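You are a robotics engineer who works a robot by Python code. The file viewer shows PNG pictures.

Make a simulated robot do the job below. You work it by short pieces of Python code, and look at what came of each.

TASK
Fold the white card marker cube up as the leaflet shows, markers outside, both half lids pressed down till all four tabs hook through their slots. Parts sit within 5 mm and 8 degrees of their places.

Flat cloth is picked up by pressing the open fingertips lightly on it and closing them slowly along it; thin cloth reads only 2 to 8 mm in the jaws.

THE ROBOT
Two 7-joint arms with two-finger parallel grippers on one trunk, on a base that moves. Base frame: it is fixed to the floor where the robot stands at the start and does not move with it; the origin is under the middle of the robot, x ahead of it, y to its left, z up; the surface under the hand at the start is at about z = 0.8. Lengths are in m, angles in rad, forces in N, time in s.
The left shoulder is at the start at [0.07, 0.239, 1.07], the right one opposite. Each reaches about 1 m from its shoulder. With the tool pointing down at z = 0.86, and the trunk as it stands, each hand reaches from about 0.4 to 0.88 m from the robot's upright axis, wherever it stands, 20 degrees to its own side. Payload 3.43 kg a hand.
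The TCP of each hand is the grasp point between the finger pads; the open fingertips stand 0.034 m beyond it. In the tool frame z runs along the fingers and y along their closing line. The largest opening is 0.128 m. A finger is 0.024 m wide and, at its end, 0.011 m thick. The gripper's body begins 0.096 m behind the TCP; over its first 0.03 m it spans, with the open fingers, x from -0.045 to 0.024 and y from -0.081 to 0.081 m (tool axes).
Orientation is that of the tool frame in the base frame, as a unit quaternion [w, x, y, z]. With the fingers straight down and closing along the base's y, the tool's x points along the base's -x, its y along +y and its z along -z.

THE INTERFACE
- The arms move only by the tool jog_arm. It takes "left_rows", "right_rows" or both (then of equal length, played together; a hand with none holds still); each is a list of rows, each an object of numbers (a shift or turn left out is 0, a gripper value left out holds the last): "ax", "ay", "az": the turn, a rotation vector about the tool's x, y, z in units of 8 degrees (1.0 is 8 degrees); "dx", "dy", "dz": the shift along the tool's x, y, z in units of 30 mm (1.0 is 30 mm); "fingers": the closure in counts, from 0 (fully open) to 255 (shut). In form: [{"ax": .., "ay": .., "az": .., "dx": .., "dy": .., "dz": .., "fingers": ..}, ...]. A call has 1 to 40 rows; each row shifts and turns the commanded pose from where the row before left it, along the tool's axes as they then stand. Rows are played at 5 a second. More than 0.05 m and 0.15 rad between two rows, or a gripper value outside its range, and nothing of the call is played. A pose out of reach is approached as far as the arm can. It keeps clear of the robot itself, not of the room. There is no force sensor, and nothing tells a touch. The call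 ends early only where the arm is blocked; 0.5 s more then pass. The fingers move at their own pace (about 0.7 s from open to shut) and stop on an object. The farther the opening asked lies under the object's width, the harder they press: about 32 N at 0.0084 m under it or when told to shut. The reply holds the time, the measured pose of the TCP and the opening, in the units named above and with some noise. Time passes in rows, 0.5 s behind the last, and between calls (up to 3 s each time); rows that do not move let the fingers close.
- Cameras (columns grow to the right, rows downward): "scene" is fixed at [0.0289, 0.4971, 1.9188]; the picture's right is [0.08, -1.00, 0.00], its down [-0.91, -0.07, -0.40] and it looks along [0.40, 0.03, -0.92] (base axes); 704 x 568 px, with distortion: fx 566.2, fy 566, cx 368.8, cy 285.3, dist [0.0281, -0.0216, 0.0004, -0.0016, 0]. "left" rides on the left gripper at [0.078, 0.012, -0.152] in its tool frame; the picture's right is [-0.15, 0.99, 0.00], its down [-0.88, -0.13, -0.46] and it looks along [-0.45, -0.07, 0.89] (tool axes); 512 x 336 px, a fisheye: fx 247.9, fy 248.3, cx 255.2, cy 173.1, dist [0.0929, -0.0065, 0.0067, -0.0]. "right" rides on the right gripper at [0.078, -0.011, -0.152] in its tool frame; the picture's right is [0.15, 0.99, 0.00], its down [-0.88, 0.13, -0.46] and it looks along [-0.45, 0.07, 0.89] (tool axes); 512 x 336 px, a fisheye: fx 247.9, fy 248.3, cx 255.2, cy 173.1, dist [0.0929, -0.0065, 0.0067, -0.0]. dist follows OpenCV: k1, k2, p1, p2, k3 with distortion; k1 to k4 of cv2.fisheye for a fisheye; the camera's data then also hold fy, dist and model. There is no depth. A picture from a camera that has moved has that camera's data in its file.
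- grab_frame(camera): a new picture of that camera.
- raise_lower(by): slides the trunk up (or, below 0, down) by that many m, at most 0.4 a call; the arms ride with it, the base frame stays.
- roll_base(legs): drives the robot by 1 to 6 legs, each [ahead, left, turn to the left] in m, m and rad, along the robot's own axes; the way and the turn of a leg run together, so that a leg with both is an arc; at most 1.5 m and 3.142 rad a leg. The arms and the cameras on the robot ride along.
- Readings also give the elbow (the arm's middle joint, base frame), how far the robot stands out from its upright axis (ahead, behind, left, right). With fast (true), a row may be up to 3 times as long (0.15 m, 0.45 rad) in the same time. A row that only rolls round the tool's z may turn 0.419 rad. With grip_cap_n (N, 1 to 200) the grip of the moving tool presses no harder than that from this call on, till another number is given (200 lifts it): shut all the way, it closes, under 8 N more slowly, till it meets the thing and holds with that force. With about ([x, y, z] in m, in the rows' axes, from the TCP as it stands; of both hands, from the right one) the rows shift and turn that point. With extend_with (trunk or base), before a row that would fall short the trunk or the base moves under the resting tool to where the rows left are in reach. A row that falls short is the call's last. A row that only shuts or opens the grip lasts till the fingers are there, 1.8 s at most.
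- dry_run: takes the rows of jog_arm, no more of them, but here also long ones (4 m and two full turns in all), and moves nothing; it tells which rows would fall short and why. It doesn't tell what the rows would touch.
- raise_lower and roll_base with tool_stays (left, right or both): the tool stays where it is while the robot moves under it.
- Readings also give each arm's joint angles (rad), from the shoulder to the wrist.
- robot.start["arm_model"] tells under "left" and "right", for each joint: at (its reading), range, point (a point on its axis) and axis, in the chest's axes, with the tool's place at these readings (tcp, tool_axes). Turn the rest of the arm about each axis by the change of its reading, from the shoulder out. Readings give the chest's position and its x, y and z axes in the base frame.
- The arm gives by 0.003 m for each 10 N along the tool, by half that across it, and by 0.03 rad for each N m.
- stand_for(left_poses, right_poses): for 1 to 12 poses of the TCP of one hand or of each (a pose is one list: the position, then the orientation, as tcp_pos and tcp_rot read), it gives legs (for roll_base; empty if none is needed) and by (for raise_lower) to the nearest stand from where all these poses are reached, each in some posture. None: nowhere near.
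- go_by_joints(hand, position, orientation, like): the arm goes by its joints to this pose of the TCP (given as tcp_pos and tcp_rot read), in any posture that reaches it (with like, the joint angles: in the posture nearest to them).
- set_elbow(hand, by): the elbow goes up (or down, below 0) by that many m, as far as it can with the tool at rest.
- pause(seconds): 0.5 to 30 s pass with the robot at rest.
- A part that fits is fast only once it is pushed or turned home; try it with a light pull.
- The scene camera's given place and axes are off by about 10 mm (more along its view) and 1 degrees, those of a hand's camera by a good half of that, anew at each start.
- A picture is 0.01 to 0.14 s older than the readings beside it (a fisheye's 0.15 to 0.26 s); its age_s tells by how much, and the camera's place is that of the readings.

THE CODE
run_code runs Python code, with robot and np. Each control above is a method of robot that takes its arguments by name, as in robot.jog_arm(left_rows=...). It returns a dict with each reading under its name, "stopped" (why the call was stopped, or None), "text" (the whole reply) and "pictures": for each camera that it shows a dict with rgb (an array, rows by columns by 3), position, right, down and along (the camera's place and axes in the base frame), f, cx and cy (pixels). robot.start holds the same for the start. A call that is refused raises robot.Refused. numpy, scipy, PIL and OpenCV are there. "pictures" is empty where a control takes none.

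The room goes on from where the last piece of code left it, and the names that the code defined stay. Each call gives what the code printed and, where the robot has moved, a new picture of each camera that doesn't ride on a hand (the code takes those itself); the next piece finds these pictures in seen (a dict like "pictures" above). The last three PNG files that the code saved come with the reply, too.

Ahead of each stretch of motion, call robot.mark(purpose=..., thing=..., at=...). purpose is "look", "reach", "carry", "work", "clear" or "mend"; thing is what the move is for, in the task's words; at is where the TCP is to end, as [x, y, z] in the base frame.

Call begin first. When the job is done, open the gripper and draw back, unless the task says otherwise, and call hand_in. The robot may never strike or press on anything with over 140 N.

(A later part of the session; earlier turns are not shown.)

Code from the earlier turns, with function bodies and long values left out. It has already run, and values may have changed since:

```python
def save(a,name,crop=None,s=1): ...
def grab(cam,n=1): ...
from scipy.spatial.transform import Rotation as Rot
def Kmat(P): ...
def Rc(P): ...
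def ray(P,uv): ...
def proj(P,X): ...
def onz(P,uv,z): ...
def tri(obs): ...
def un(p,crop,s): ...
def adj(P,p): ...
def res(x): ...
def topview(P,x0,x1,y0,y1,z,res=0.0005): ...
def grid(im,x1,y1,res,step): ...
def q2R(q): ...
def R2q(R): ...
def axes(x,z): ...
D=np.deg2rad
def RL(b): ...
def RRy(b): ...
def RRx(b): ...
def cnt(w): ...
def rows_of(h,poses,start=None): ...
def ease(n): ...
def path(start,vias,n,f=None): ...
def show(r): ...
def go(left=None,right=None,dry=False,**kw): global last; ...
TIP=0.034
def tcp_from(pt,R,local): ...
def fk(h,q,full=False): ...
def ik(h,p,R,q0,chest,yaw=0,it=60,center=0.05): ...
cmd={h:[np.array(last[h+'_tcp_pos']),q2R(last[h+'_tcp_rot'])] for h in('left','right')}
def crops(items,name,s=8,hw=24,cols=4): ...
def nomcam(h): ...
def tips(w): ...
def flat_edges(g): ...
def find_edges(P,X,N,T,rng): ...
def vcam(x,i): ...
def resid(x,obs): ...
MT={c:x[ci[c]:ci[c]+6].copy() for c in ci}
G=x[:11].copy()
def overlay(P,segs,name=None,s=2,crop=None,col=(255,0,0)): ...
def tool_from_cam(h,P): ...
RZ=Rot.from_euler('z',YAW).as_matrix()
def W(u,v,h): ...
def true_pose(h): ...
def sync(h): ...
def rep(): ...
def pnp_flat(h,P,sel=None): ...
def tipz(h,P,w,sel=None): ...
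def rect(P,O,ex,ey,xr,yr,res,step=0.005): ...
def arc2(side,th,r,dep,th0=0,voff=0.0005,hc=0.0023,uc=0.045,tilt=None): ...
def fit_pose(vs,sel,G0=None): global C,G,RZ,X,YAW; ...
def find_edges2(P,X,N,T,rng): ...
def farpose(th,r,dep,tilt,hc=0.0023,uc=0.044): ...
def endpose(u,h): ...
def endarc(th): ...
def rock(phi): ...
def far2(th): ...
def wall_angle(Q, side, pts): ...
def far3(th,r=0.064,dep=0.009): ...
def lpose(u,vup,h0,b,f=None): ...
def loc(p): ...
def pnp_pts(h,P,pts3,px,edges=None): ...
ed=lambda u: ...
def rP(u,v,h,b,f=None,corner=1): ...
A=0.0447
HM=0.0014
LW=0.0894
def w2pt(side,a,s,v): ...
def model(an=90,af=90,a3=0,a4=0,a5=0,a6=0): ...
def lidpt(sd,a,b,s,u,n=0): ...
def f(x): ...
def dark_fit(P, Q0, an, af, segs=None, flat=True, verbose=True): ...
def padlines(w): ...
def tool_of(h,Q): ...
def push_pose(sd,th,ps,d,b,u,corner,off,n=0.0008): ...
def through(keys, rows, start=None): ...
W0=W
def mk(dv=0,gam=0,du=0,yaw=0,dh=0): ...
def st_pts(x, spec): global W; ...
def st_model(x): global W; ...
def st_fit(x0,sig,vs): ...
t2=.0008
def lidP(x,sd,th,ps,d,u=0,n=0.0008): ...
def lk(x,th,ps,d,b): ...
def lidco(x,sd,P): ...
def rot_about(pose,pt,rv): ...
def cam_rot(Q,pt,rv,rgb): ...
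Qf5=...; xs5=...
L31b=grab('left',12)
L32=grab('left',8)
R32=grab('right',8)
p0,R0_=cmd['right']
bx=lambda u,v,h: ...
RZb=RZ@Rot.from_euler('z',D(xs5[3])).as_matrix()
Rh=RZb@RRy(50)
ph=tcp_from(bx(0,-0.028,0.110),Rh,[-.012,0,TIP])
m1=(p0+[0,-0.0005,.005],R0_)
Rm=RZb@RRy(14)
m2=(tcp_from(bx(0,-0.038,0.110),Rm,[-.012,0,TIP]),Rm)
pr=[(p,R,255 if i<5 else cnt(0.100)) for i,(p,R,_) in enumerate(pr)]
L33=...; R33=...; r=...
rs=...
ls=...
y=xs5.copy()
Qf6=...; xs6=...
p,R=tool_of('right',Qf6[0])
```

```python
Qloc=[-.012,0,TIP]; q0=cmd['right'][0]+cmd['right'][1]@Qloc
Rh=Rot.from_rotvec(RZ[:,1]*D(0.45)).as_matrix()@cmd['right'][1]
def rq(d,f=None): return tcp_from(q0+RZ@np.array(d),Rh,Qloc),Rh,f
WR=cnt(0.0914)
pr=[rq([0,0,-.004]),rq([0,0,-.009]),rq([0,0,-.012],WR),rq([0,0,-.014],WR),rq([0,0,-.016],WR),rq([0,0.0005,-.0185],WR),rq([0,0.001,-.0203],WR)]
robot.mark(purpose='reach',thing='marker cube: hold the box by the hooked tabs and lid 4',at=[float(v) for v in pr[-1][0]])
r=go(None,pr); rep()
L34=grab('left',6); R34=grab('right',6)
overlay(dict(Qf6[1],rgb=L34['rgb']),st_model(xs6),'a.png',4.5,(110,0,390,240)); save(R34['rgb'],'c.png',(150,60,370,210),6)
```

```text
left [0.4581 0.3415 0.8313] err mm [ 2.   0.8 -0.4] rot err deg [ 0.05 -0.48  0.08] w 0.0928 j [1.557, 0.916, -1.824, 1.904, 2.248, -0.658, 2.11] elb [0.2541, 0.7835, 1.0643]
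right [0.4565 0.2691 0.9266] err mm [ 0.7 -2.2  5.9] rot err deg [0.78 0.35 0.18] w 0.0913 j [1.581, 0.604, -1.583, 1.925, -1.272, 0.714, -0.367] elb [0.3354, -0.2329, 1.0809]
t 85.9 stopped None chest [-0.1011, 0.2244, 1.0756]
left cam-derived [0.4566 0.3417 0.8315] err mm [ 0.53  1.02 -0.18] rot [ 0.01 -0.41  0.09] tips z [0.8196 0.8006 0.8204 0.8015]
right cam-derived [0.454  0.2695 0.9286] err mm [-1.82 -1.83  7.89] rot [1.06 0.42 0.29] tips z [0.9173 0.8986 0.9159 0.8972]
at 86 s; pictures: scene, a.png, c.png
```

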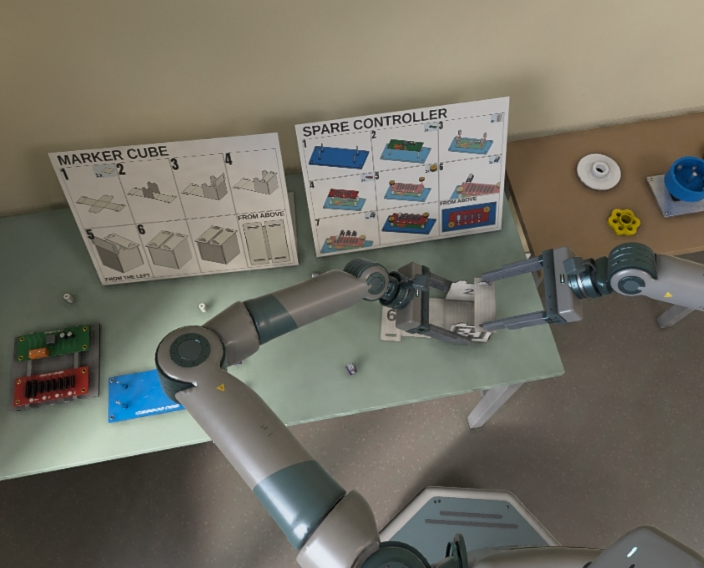

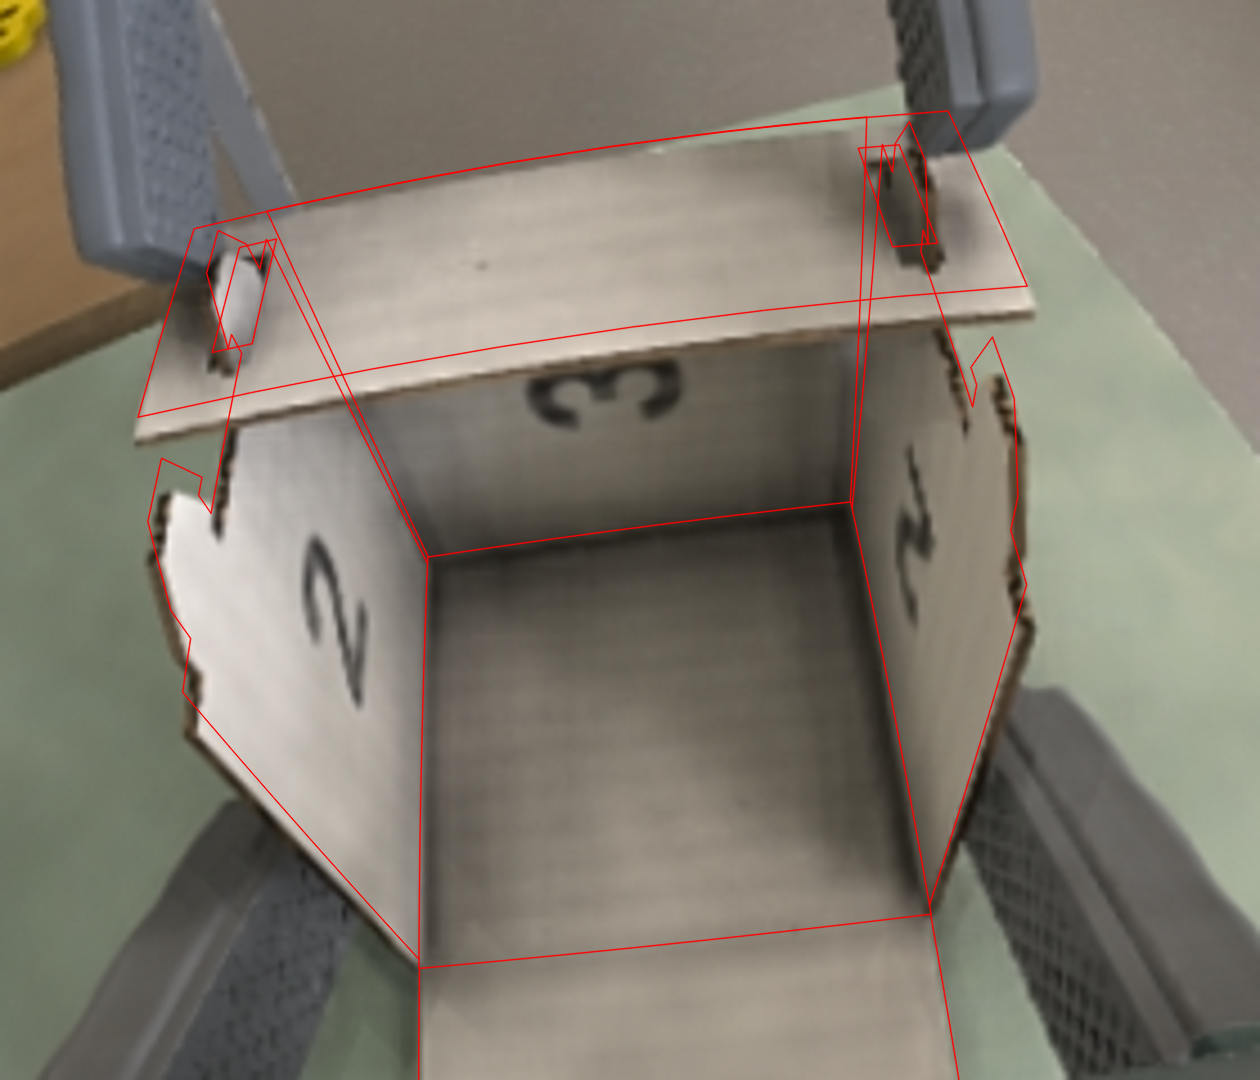

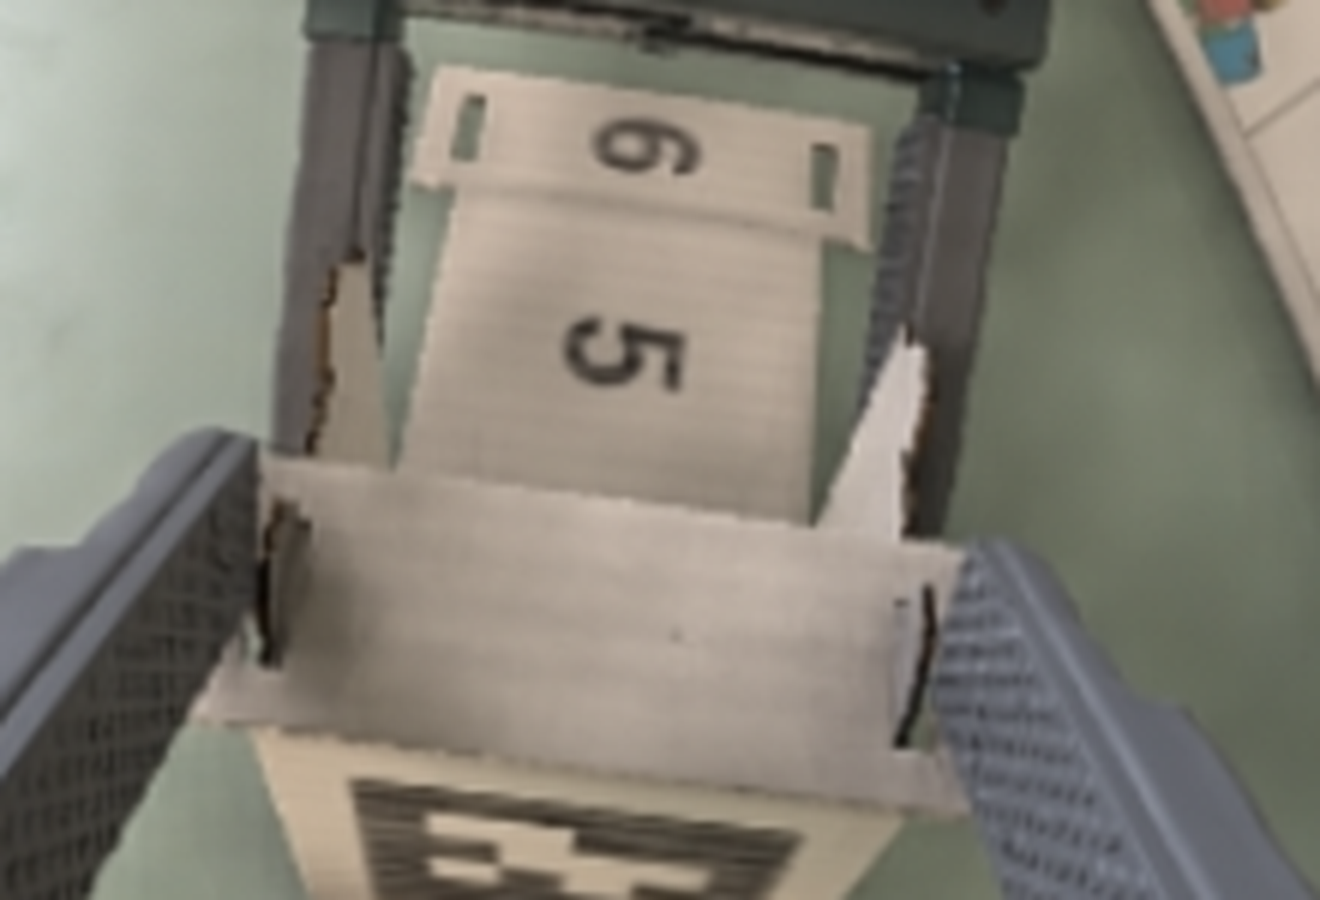

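```python
rs=[(('l',-1,.0412,-.0566,t2),(259,453)),(('l',-1,.0412,.0566,t2),(967,552)),(('l',-1,0,-.0566,0),(192,716)),
    (('l',1,.0412,-.0566,-t2),(443,65)),(('l',1,.0412,.0566,-t2),(872,127)),(('l',1,0,-.0566,-t2),(412,181)),(('l',1,0,.0566,-t2),(869,247)),
    (('w',-1,.088,.039),(358,255)),(('w',1,.088,.039),(908,330))]
ls=[(('l',-1,.0412,.0566,t2),(134,440)),(('l',-1,.0412,-.0566,t2),(1036,311)),(('w',1,.088,.039),(190,735)),(('w',-1,.088,.039),(1029,627)),
    (('w',1,0,.043),(418,966)),(('w',-1,0,.043),(933,912)),(('w',1,.1005,.016),(164,497)),(('w',1,.1005,.025),(154,562)),(('w',-1,.1005,.016),(996,378)),(('w',1,.1005,-.025),(222,256)),(('w',-1,.1005,-.025),(913,153))]
y=xs6.copy(); y[8]=0;y[1]=0
xs7,Qf7=st_fit(y,np.array([.02,3,.002,2,3,3,.3,.3,3,1]),[(adj(R34,MT['right']),[a for a,b in rs],np.array([un(b,(150,60),6) for a,b in rs])),(dict(Qf6[1],rgb=L34['rgb']),[a for a,b in ls],np.array([un(b,(110,0),4.5) for a,b in ls]))])
p,R=tool_of('right',Qf7[0]); print('off',p-cmd['right'][0],np.rad2deg(Rot.from_matrix(R@cmd['right'][1].T).as_rotvec()))
for a in p+tips(.0913)@R.T: print(lidco(xs7,-1,a)*1e3)
tg=st_pts(xs7,[('l',-1,.021,0,t2)])[0]; print('target Q',loc(tg),'cmd Q',loc(cmd['right'][0]+cmd['right'][1]@Qloc),'actual Q',loc(p+R@Qloc))
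```

```text
dv,gam,du,yaw,an,af,a3,a4,a5,a6 [ 0.0184 -0.3469  0.0002  0.0183 89.3971 90.3416 90.2641 88.3078  0.9207  0.1279] cost 29.4821290507623
[[ 0.0004  0.0004 -0.0026 -0.0006  0.0009  0.0007]
 [ 0.0003  0.0003 -0.003  -0.0005  0.0003 -0.001 ]]
off [-0.0013 -0.0033  0.0101] [1.0372 0.3885 0.227 ]
[ 28.1668 -46.7146  28.3905]
[ 12.5018 -47.0014  10.2102]
[28.0778 44.5752 27.0269]
[12.4128 44.2884  8.8466]
target Q [ 0.0002 -0.0054  0.0917] cmd Q [ 0.0004 -0.0115  0.0897] actual Q [-0.0011 -0.0142  0.1002]
at 86 s; pictures: none, as the robot has not moved
```

```python
Rh=Rot.from_rotvec(RZ[:,1]*D(-0.1)).as_matrix()@cmd['right'][1]
def rq(v,h,f=None,u=0.0003): return tcp_from(W0(u,v,h),Rh,Qloc),Rh,f
WO=cnt(0.098)
pr=[rq(-.013,.095),rq(-.013,.0995,WO),rq(-.012,.1005,WO),rq(-.008,.099,WO),rq(-.005,.0955,WO),rq(-.0045,.0932,WO),rq(-.0045,.0932,WO),rq(-.0045,.0932,WR),rq(-.0045,.0932,WR),rq(-.0045,.0915,WR),rq(-.0045,.0899,WR)]
robot.mark(purpose='mend',thing='marker cube: set the pads beside the hooked tabs and hold lid 4',at=[float(v) for v in pr[-1][0]])
r=go(None,pr); rep()
L35=grab('left',6); R35=grab('right',6)
overlay(dict(Qf7[1],rgb=L35['rgb']),st_model(xs7),'a.png',4.5,(110,0,390,240)); save(R35['rgb'],'c.png',(150,60,370,210),6)
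```

```text
left [0.4582 0.3417 0.8313] err mm [ 2.1  1.  -0.4] rot err deg [ 0.05 -0.48  0.08] w 0.0927 j [1.555, 0.916, -1.822, 1.904, 2.25, -0.66, 2.107] elb [0.2541, 0.7835, 1.0643]
right [0.4574 0.2773 0.9224] err mm [ 1.6 -1.   1.5] rot err deg [ 0.73 -0.38  0.43] w 0.0912 j [1.581, 0.586, -1.59, 1.929, -1.309, 0.698, -0.344] elb [0.3392, -0.2251, 1.0786]
t 88.7 stopped None chest [-0.0995, 0.2254, 1.0758]
left cam-derived [0.4573 0.3417 0.832 ] err mm [1.21 1.   0.33] rot [-0.07 -0.53 -0.01] tips z [0.8202 0.8013 0.8209 0.802 ]
right cam-derived [0.4553 0.2772 0.924 ] err mm [-0.45 -1.16  3.03] rot [ 0.93 -0.53  0.43] tips z [0.9117 0.8931 0.912  0.8934]
at 89 s; pictures: scene, a.png, c.png
```

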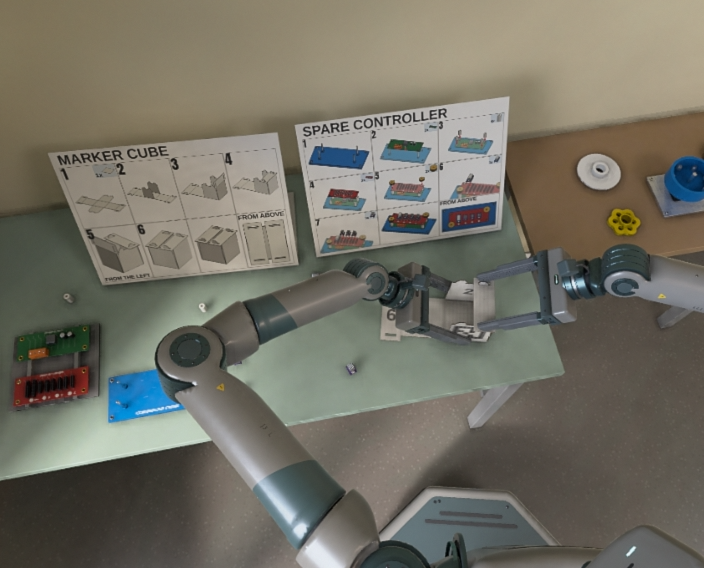

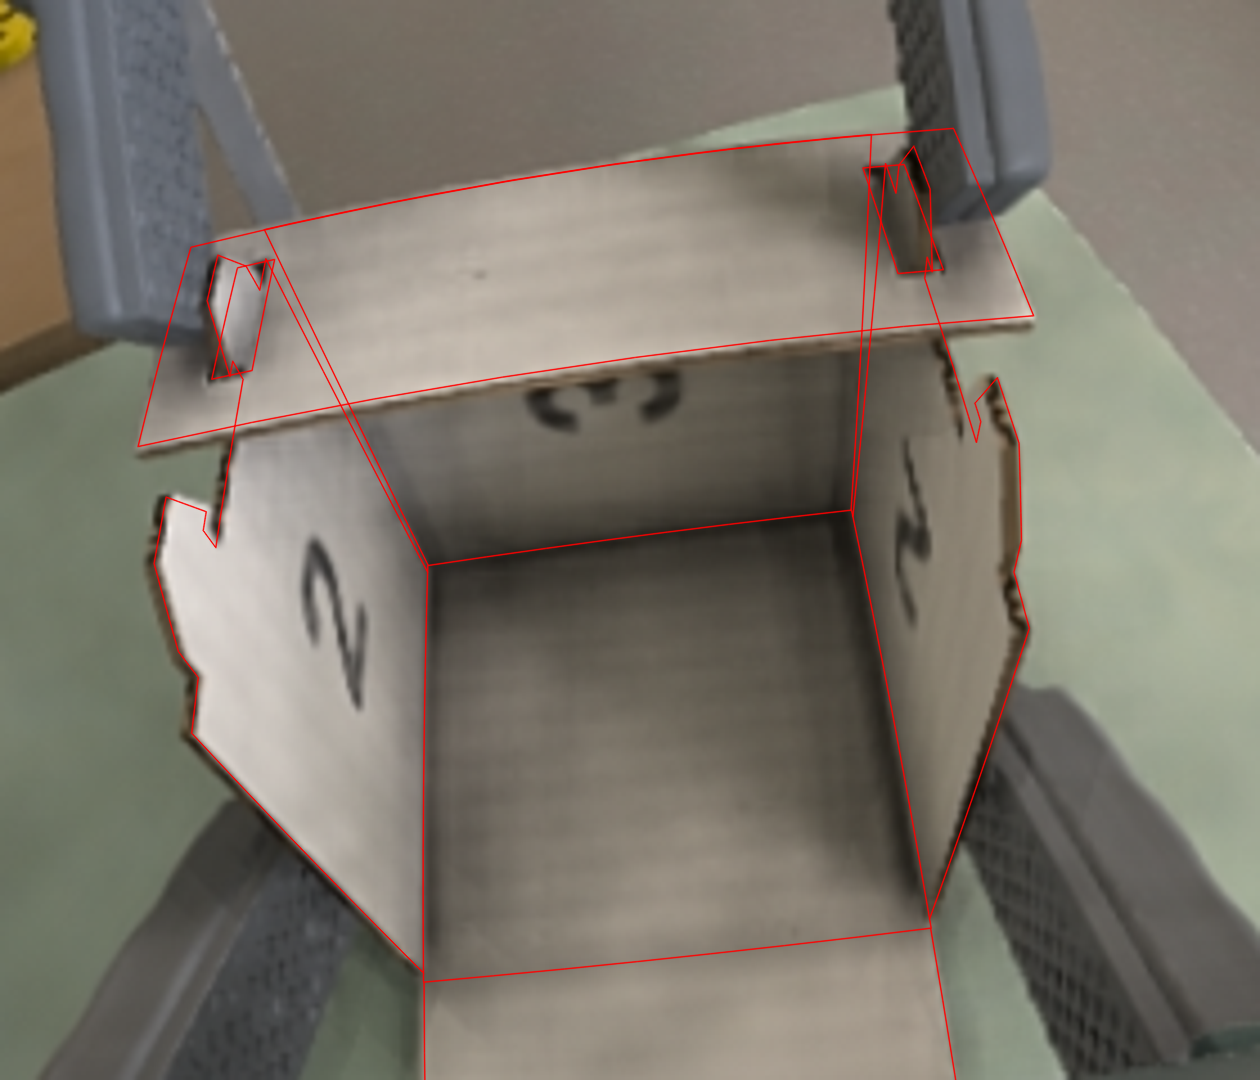

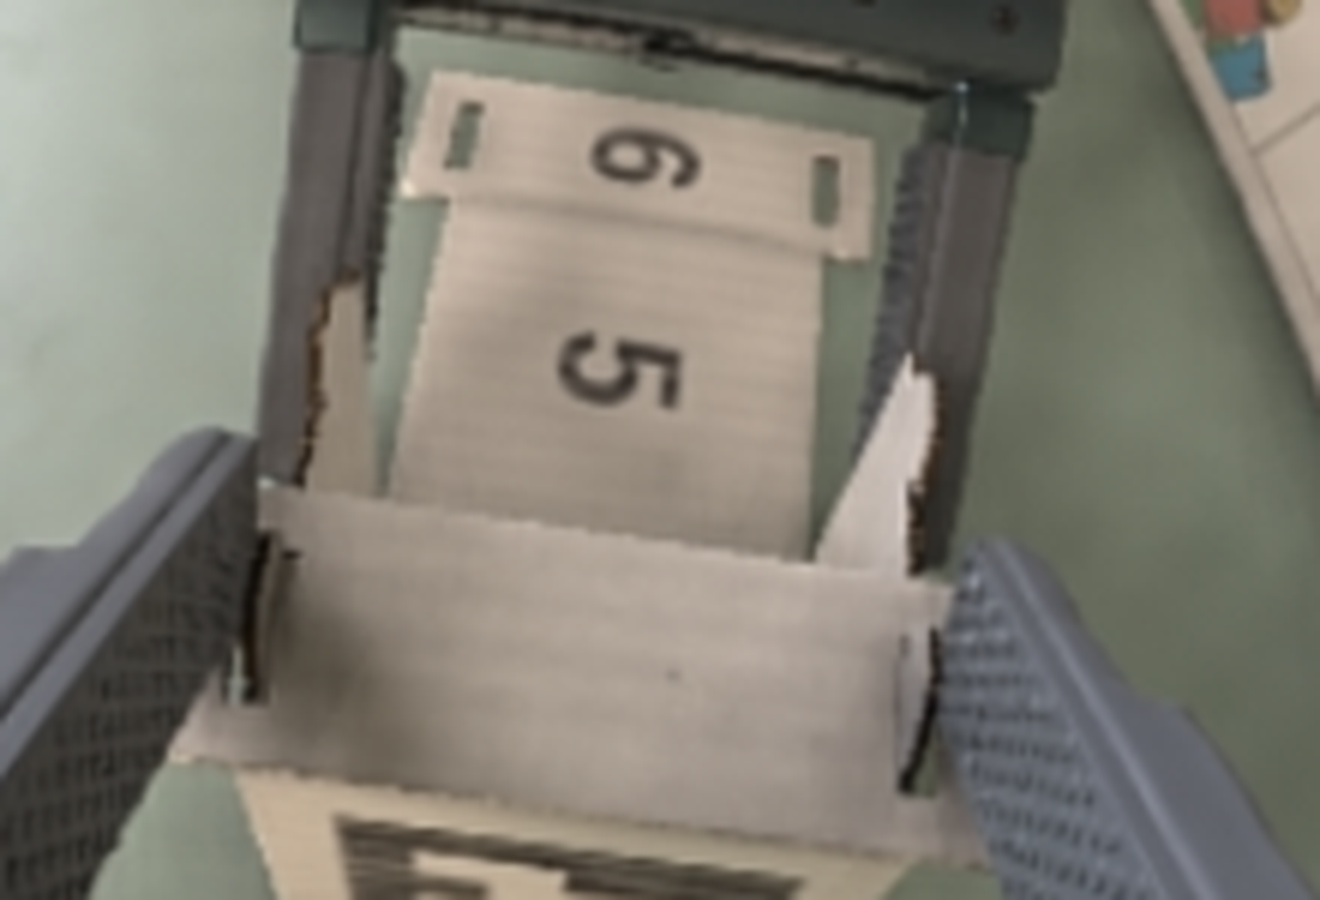

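```python
c_new=W0(xs7[2],xs7[0],0); G[0],G[1]=c_new[0],c_new[1]; C=np.array([G[0],G[1],.8022])
offL=np.array([0.001,0.001,0.0003])
def lP(u,v,h,b): R=RZ@RL(b); return tcp_from(W0(u,v,h),R,[.012,0,TIP])-offL,R
def lQ(u,v,h,b): R=RZ@RL(b); return tcp_from(W0(u,v,h),R,[-.012,0,TIP])-offL,R
print(loc(cmd['left'][0]+cmd['left'][1]@Qloc))
pl=[(cmd['left'][0]+[0,0,.001],cmd['left'][1],cnt(0.108))]*2
pt=through([lQ(0,.035,.012,51),lQ(0,.12,.022,48),lQ(0,.195,.016,45),lQ(0,.204,.004,45)],[3,3,4,3],pl[-1])
pl+=[(p,R,cnt(0.108) if i<5 else 255) for i,(p,R,_) in enumerate(pt)]
qh=cmd['right'][0]+cmd['right'][1]@Qloc; e=W0(0,-.0452,.0007); Rhold=cmd['right'][1].copy(); print(loc(qh))
def tip_pose(g,rel=0.0005):
    d=Rot.from_rotvec(RZ[:,0]*D(g)).apply(qh-e); d*=1+rel*min(g/3,1)/np.linalg.norm(d)
    return tcp_from(e+d,Rhold,Qloc),Rhold,None
pr=[tip_pose(0)]*12+[tip_pose(g) for g in 13*ease(6)]
pl+=[pl[-1]]*(len(pr)-len(pl))
print([np.round(loc(p+R@Qloc)*1e3,1) for p,R,_ in pr[-6:]])
r=go(pl,pr,dry=True)
if 'short' not in r['text']:
    robot.mark(purpose='reach',thing='marker cube: get under lid 6 (right hand tips the box)',at=[float(v) for v in pl[-1][0]])
    r=go(pl,pr); rep()
    L36=grab('left',4); R36=grab('right',4)
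    def mk(dv=0,gam=0,du=0,yaw=0,dh=0):
        Rg_=Rot.from_euler('x',-D(gam)).as_matrix(); Ry=Rot.from_euler('z',D(yaw)).as_matrix(); e=np.array([0,A if gam>0 else -A,HM])
        return lambda u,v,h: W0(*(Ry@(Rg_@(np.array([u,v,h],float)-e)+e)+[du,dv,dh]))
    y=np.array([0,-13,0,0,90,90,90,90,-3,0.])
    overlay(adj(L36,MT['left']),st_model(y),'a.png',4,(110,0,400,240)); overlay(adj(R36,MT['right']),st_model(y),'c.png',5,(140,20,380,210))
```

```text
[-0.0008  0.0017  0.0013]
[ 0.0001 -0.0229  0.0899]
[array([  0.1, -25. ,  90.6]), array([  0.1, -28.7,  91.6]), array([  0.1, -33.1,  92.3]), array([  0.1, -37.6,  92.8]), array([  0.1, -41.3,  93.1]), array([  0.1, -43.6,  93.1])]
every row is in reach
left [0.459  0.538  0.8356] err mm [ 0.3 -0.1 -0.6] rot err deg [0.03 0.07 0.44] w 0.0 j [1.585, 1.183, -1.785, 1.73, 2.313, -1.049, 1.824] elb [0.1577, 0.849, 1.0745]
right [0.4556 0.257  0.9237] err mm [ 0.2 -0.7 -0.5] rot err deg [ 0.3  -0.38  0.25] w 0.0913 j [1.571, 0.632, -1.578, 1.944, -1.288, 0.721, -0.38] elb [0.3308, -0.242, 1.077]
t 92.9 stopped None chest [-0.0999, 0.2264, 1.077]
left cam-derived [0.4589 0.5374 0.8374] err mm [ 0.29 -0.69  1.15] rot [0.01 0.07 0.23] tips z [0.8218 0.8048 0.8218 0.8048]
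right cam-derived [0.4543 0.2572 0.9242] err mm [-1.13 -0.57 -0.01] rot [ 0.52 -0.38  0.35] tips z [0.9118 0.8933 0.9118 0.8933]
at 93 s; pictures: scene, a.png, c.png
```

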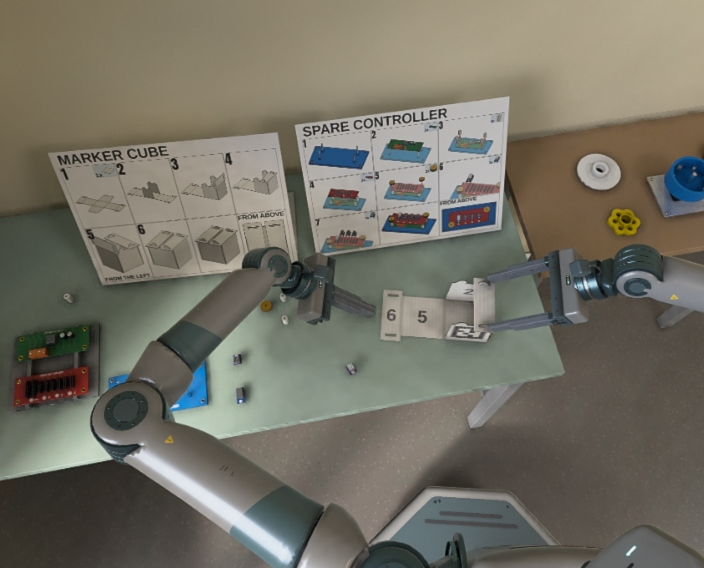

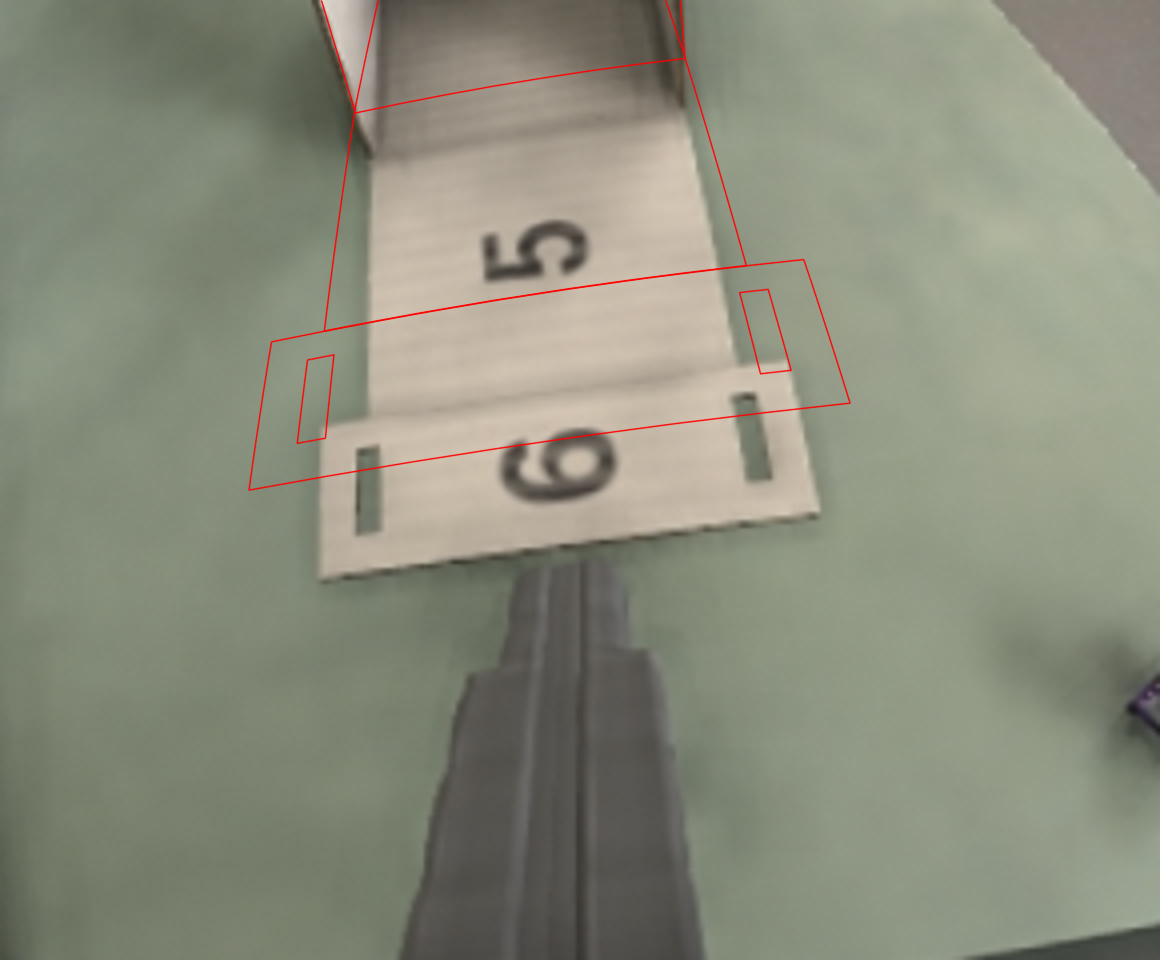

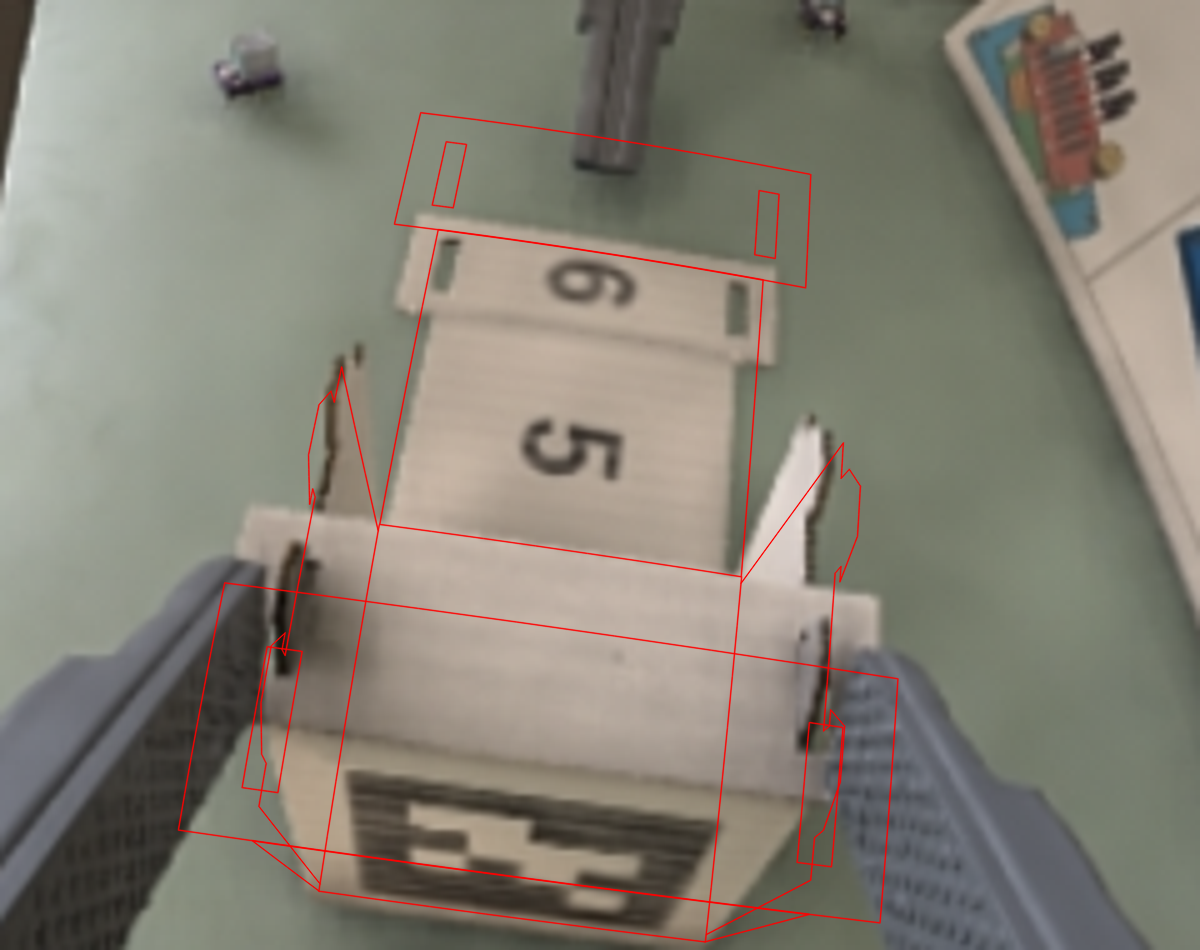

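```python
rs=[(('l',-1,.0412,-.0566,t2),(248,505)),(('l',-1,.0412,.0566,t2),(880,597)),
    (('l',1,.0412,-.0566,-t2),(417,212)),(('l',1,.0412,.0566,-t2),(776,268)),(('l',1,0,-.0566,-t2),(395,308)),(('l',1,0,.0566,-t2),(775,366)),
    (('w',-1,.088,.039),(359,344)),(('w',1,.088,.039),(812,415))]
ls=[(('l',1,.0412,.0566,-t2),(319,578)),(('l',1,.0412,-.0566,-t2),(819,513)),(('l',1,0,.0566,-t2),(322,428)),(('l',1,0,-.0566,-t2),(788,360)),(('w',1,0,.043),(372,157)),(('w',-1,0,.043),(683,105))]
y=np.array([0,0,0,0,89.7,90.3,90.2,88.4,0,0.])
xs8,Qf8=st_fit(y,np.array([.02,3,.002,2,3,3,.5,.5,3,1]),[(adj(R36,MT['right']),[a for a,b in rs],np.array([un(b,(140,20),5) for a,b in rs])),(adj(L36,MT['left']),[a for a,b in ls],np.array([un(b,(110,0),4) for a,b in ls]))])
p,R=tool_of('right',Qf8[0]); print('off',p-cmd['right'][0],np.rad2deg(Rot.from_matrix(R@cmd['right'][1].T).as_rotvec()))
for a in p+tips(.0913)@R.T: print(lidco(xs8,-1,a)*1e3)
p,R=tool_of('left',Qf8[1]); print('offL',p-cmd['left'][0],loc(p+R@[.012,0,TIP]),loc(p+R@Qloc))
overlay(Qf8[0],st_model(xs8),'c.png',5,(140,20,380,210)); save(seen['scene']['rgb'],'a.png',(360,260,560,360),7)
```

```text
dv,gam,du,yaw,an,af,a3,a4,a5,a6 [-0.0027 -0.4705 -0.0003 -0.2377 89.7505 90.369  90.2738 88.4776 -0.8483  0.7506] cost 3.1653189015551497
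[[ 0.0005  0.0007  0.0001 -0.001   0.0003  0.0003]
 [ 0.0006  0.0004 -0.0002 -0.0006  0.0003  0.0002]]
off [-0.0005 -0.0013 -0.0004] [ 0.4616 -0.3943  0.3254]
[ 18.7365 -45.5953  20.048 ]
[  2.9118 -45.4997   2.0044]
[19.2394 45.7033 20.0908]
[ 3.4147 45.7989  2.0472]
offL [-0.0003 -0.0001  0.0011] [-0.0012  0.1859  0.0218] [-0.0012  0.2029  0.0048]
at 93 s; pictures: c.png, a.png
```

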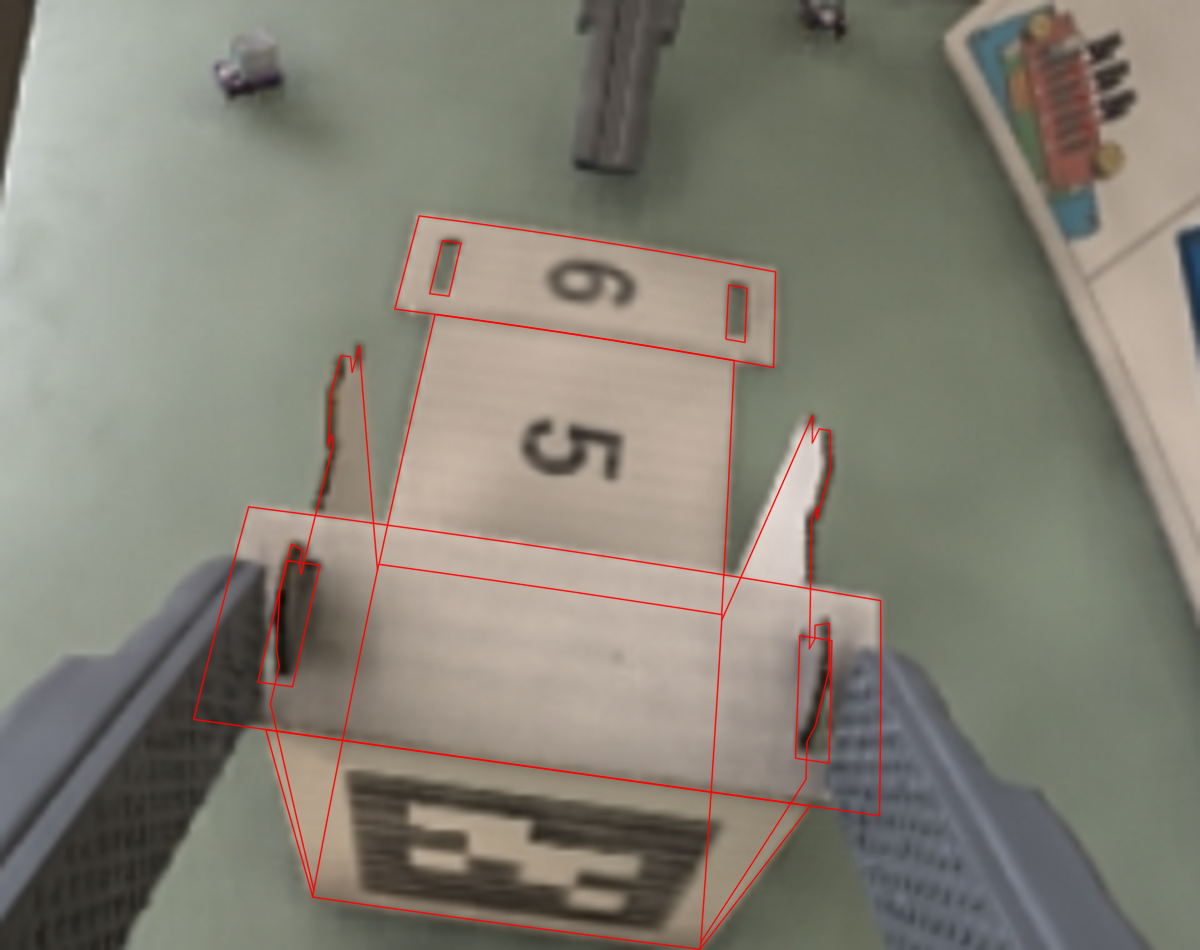

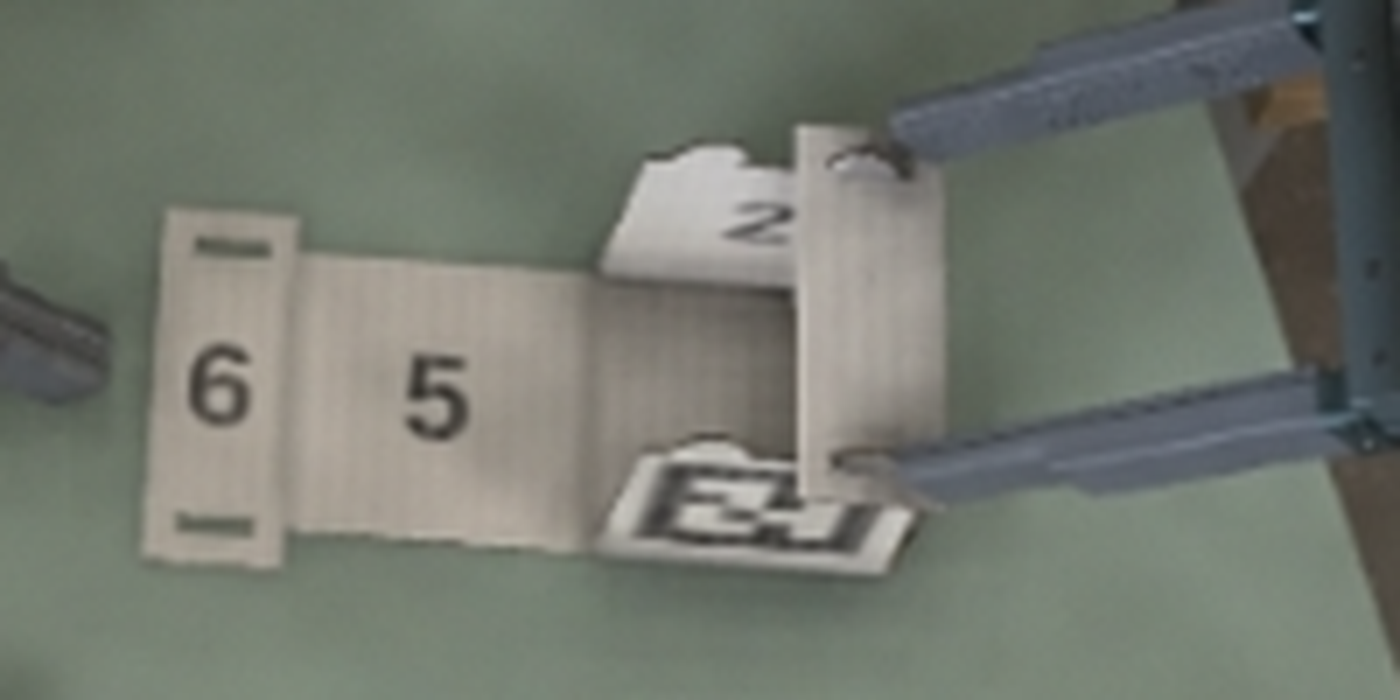

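```python
c_new=W0(xs8[2],xs8[0],0); G[0],G[1]=c_new[0],c_new[1]; C=np.array([G[0],G[1],.8022]); G[2]+=D(xs8[3]); YAW=G[2]; RZ=Rot.from_euler('z',YAW).as_matrix()
q1=cmd['right'][0]+cmd['right'][1]@Qloc; print(loc(q1))
qh=q1+RZ@[0,0.001,-0.0022]; e=W0(0,-.0447+0.0013,.0007)
pr=[(tcp_from(q1+RZ@[0,0.001,-0.001],Rhold,Qloc),Rhold,None)]+[tip_pose(0,0)]*2+[tip_pose(g,0) for g in 11.5*ease(6)]
print([np.round(loc(p+R@Qloc)*1e3,1) for p,R,_ in pr])
robot.mark(purpose='work',thing='marker cube: tip the box to lift panels 5 and 6 off the table',at=[float(v) for v in pr[-1][0]])
r=go(None,pr); rep()
L37=grab('left',3); R37=grab('right',3)
y=np.array([0,-11.5,0,0,90,90,90,90,-3,0.])
overlay(adj(L37,MT['left']),st_model(y),'a.png',4,(110,0,400,240)); overlay(adj(R37,MT['right']),st_model(y),'c.png',5,(140,20,380,210))
```

```text
[ 0.0005 -0.0409  0.0931]
[array([  0.5, -39.9,  92.1]), array([  0.5, -39.9,  90.9]), array([  0.5, -39.9,  90.9]), array([  0.5, -41.8,  91. ]), array([  0.5, -45. ,  91. ]), array([  0.5, -48.9,  90.8]), array([  0.5, -52.8,  90.5]), array([  0.5, -56. ,  90.1]), array([  0.5, -57.9,  89.8])]
left [0.4591 0.5381 0.8355] err mm [ 0.4 -0.  -0.7] rot err deg [0.1  0.14 0.4 ] w 0.0 j [1.585, 1.183, -1.785, 1.73, 2.313, -1.049, 1.824] elb [0.1577, 0.849, 1.0745]
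right [0.4553 0.2388 0.919 ] err mm [ 0.2 -1.9 -1.9] rot err deg [ 0.3  -0.45  0.39] w 0.0913 j [1.557, 0.67, -1.569, 1.957, -1.274, 0.735, -0.414] elb [0.3214, -0.2557, 1.0745]
t 95.2 stopped None chest [-0.0997, 0.2264, 1.077]
left cam-derived [0.459  0.5375 0.8373] err mm [ 0.37 -0.59  1.05] rot [0.01 0.08 0.24] tips z [0.8217 0.8047 0.8217 0.8047]
right cam-derived [0.4542 0.2399 0.9201] err mm [-0.93 -0.75 -0.78] rot [ 0.35 -0.45  0.38] tips z [0.9076 0.8891 0.9077 0.8892]
at 95 s; pictures: scene, a.png, c.png
```

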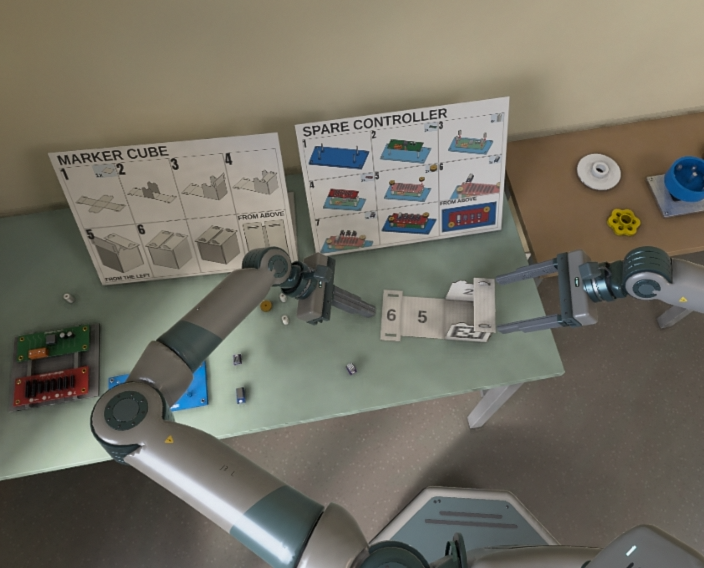

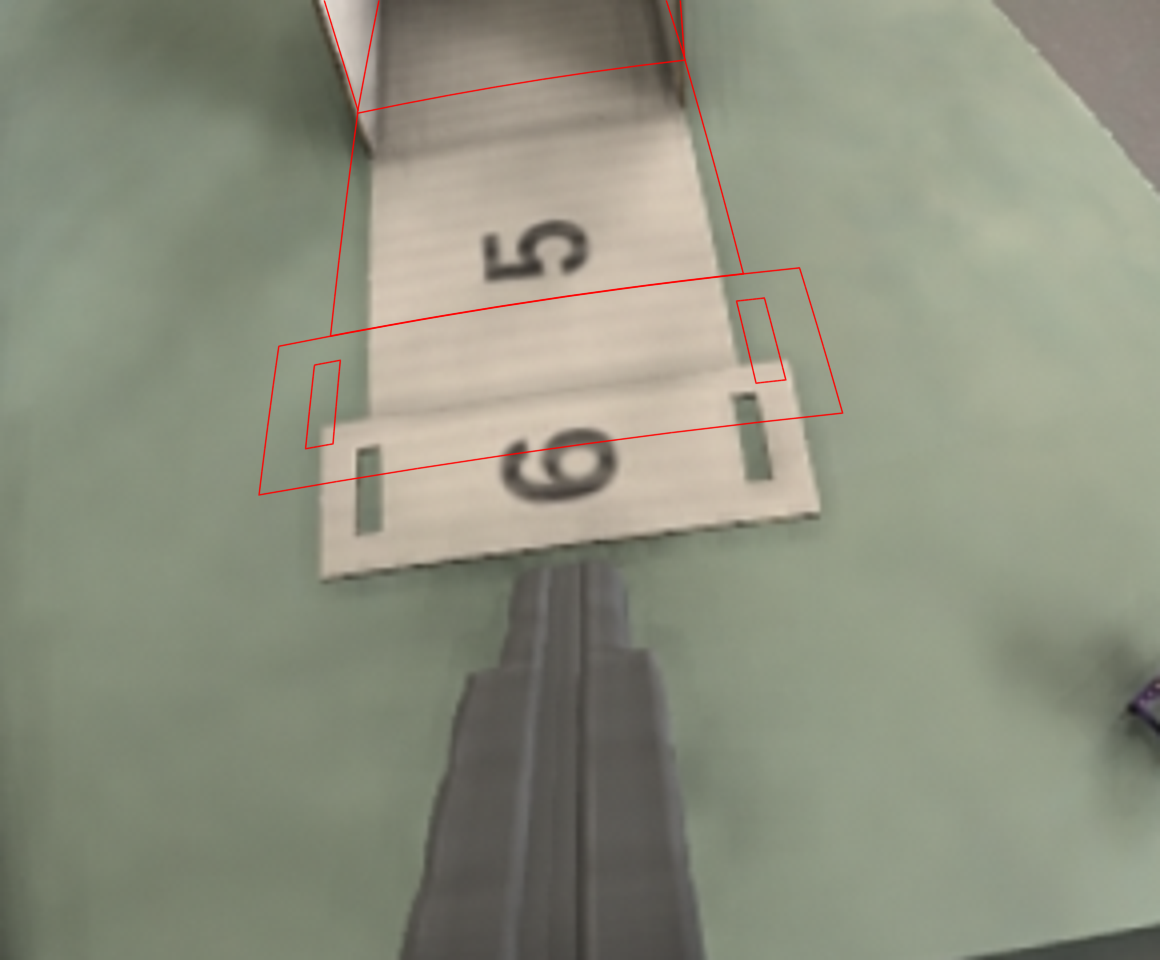

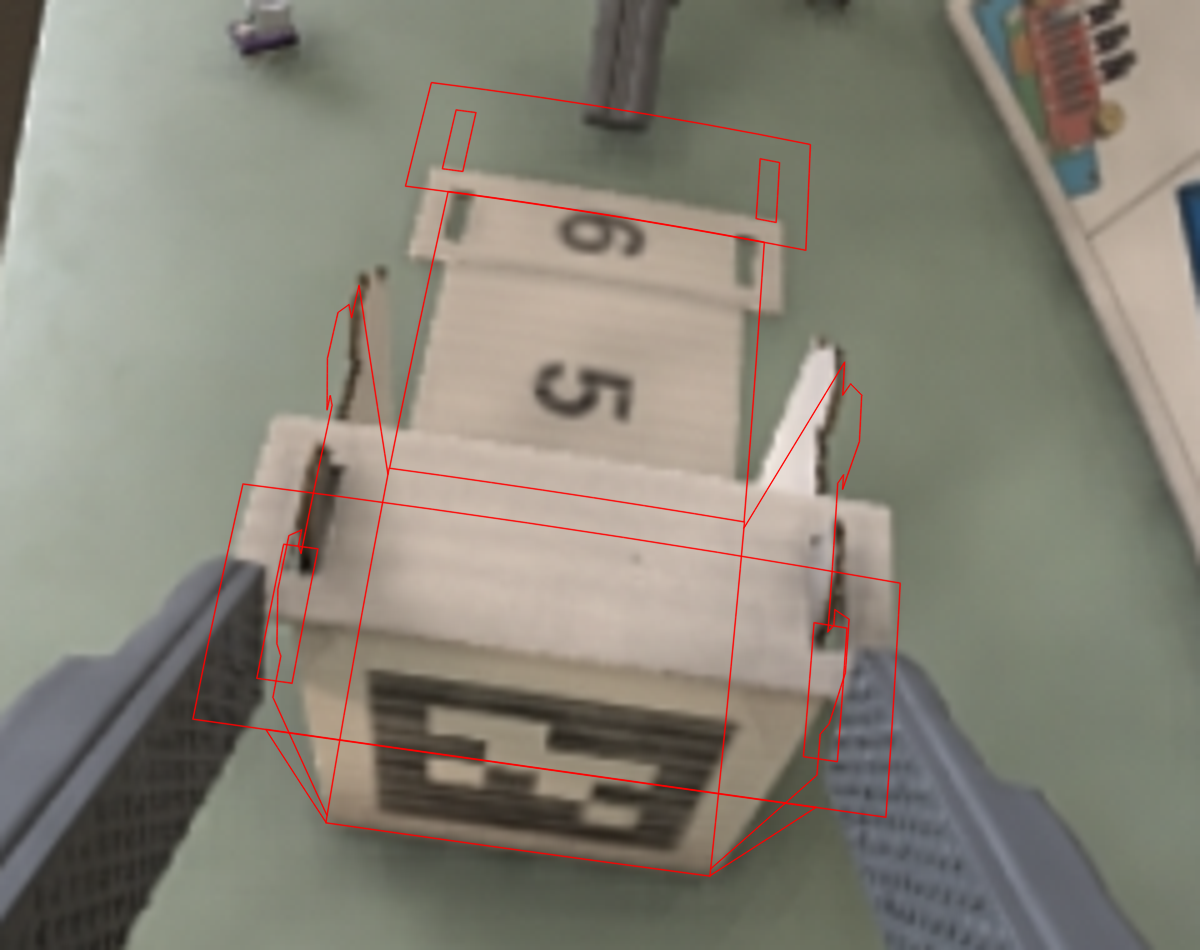

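```python
S=grab('scene',4); PL=grab('left',4); PR=grab('right',4)
save(S['rgb'],'s.png',(330,170,630,400),3)
save(PL['rgb'],'l.png',None,2); save(PR['rgb'],'r.png',None,2)
print(C,TIP,A,HM,LW)
print(proj(S,np.array([W(0,0,0)])))
```

```text
[0.4559 0.3169 0.8022] 0.034 0.0447 0.0014 0.0894
[[469.6005 319.5788]]
at 95 s; pictures: s.png, l.png, r.png
```

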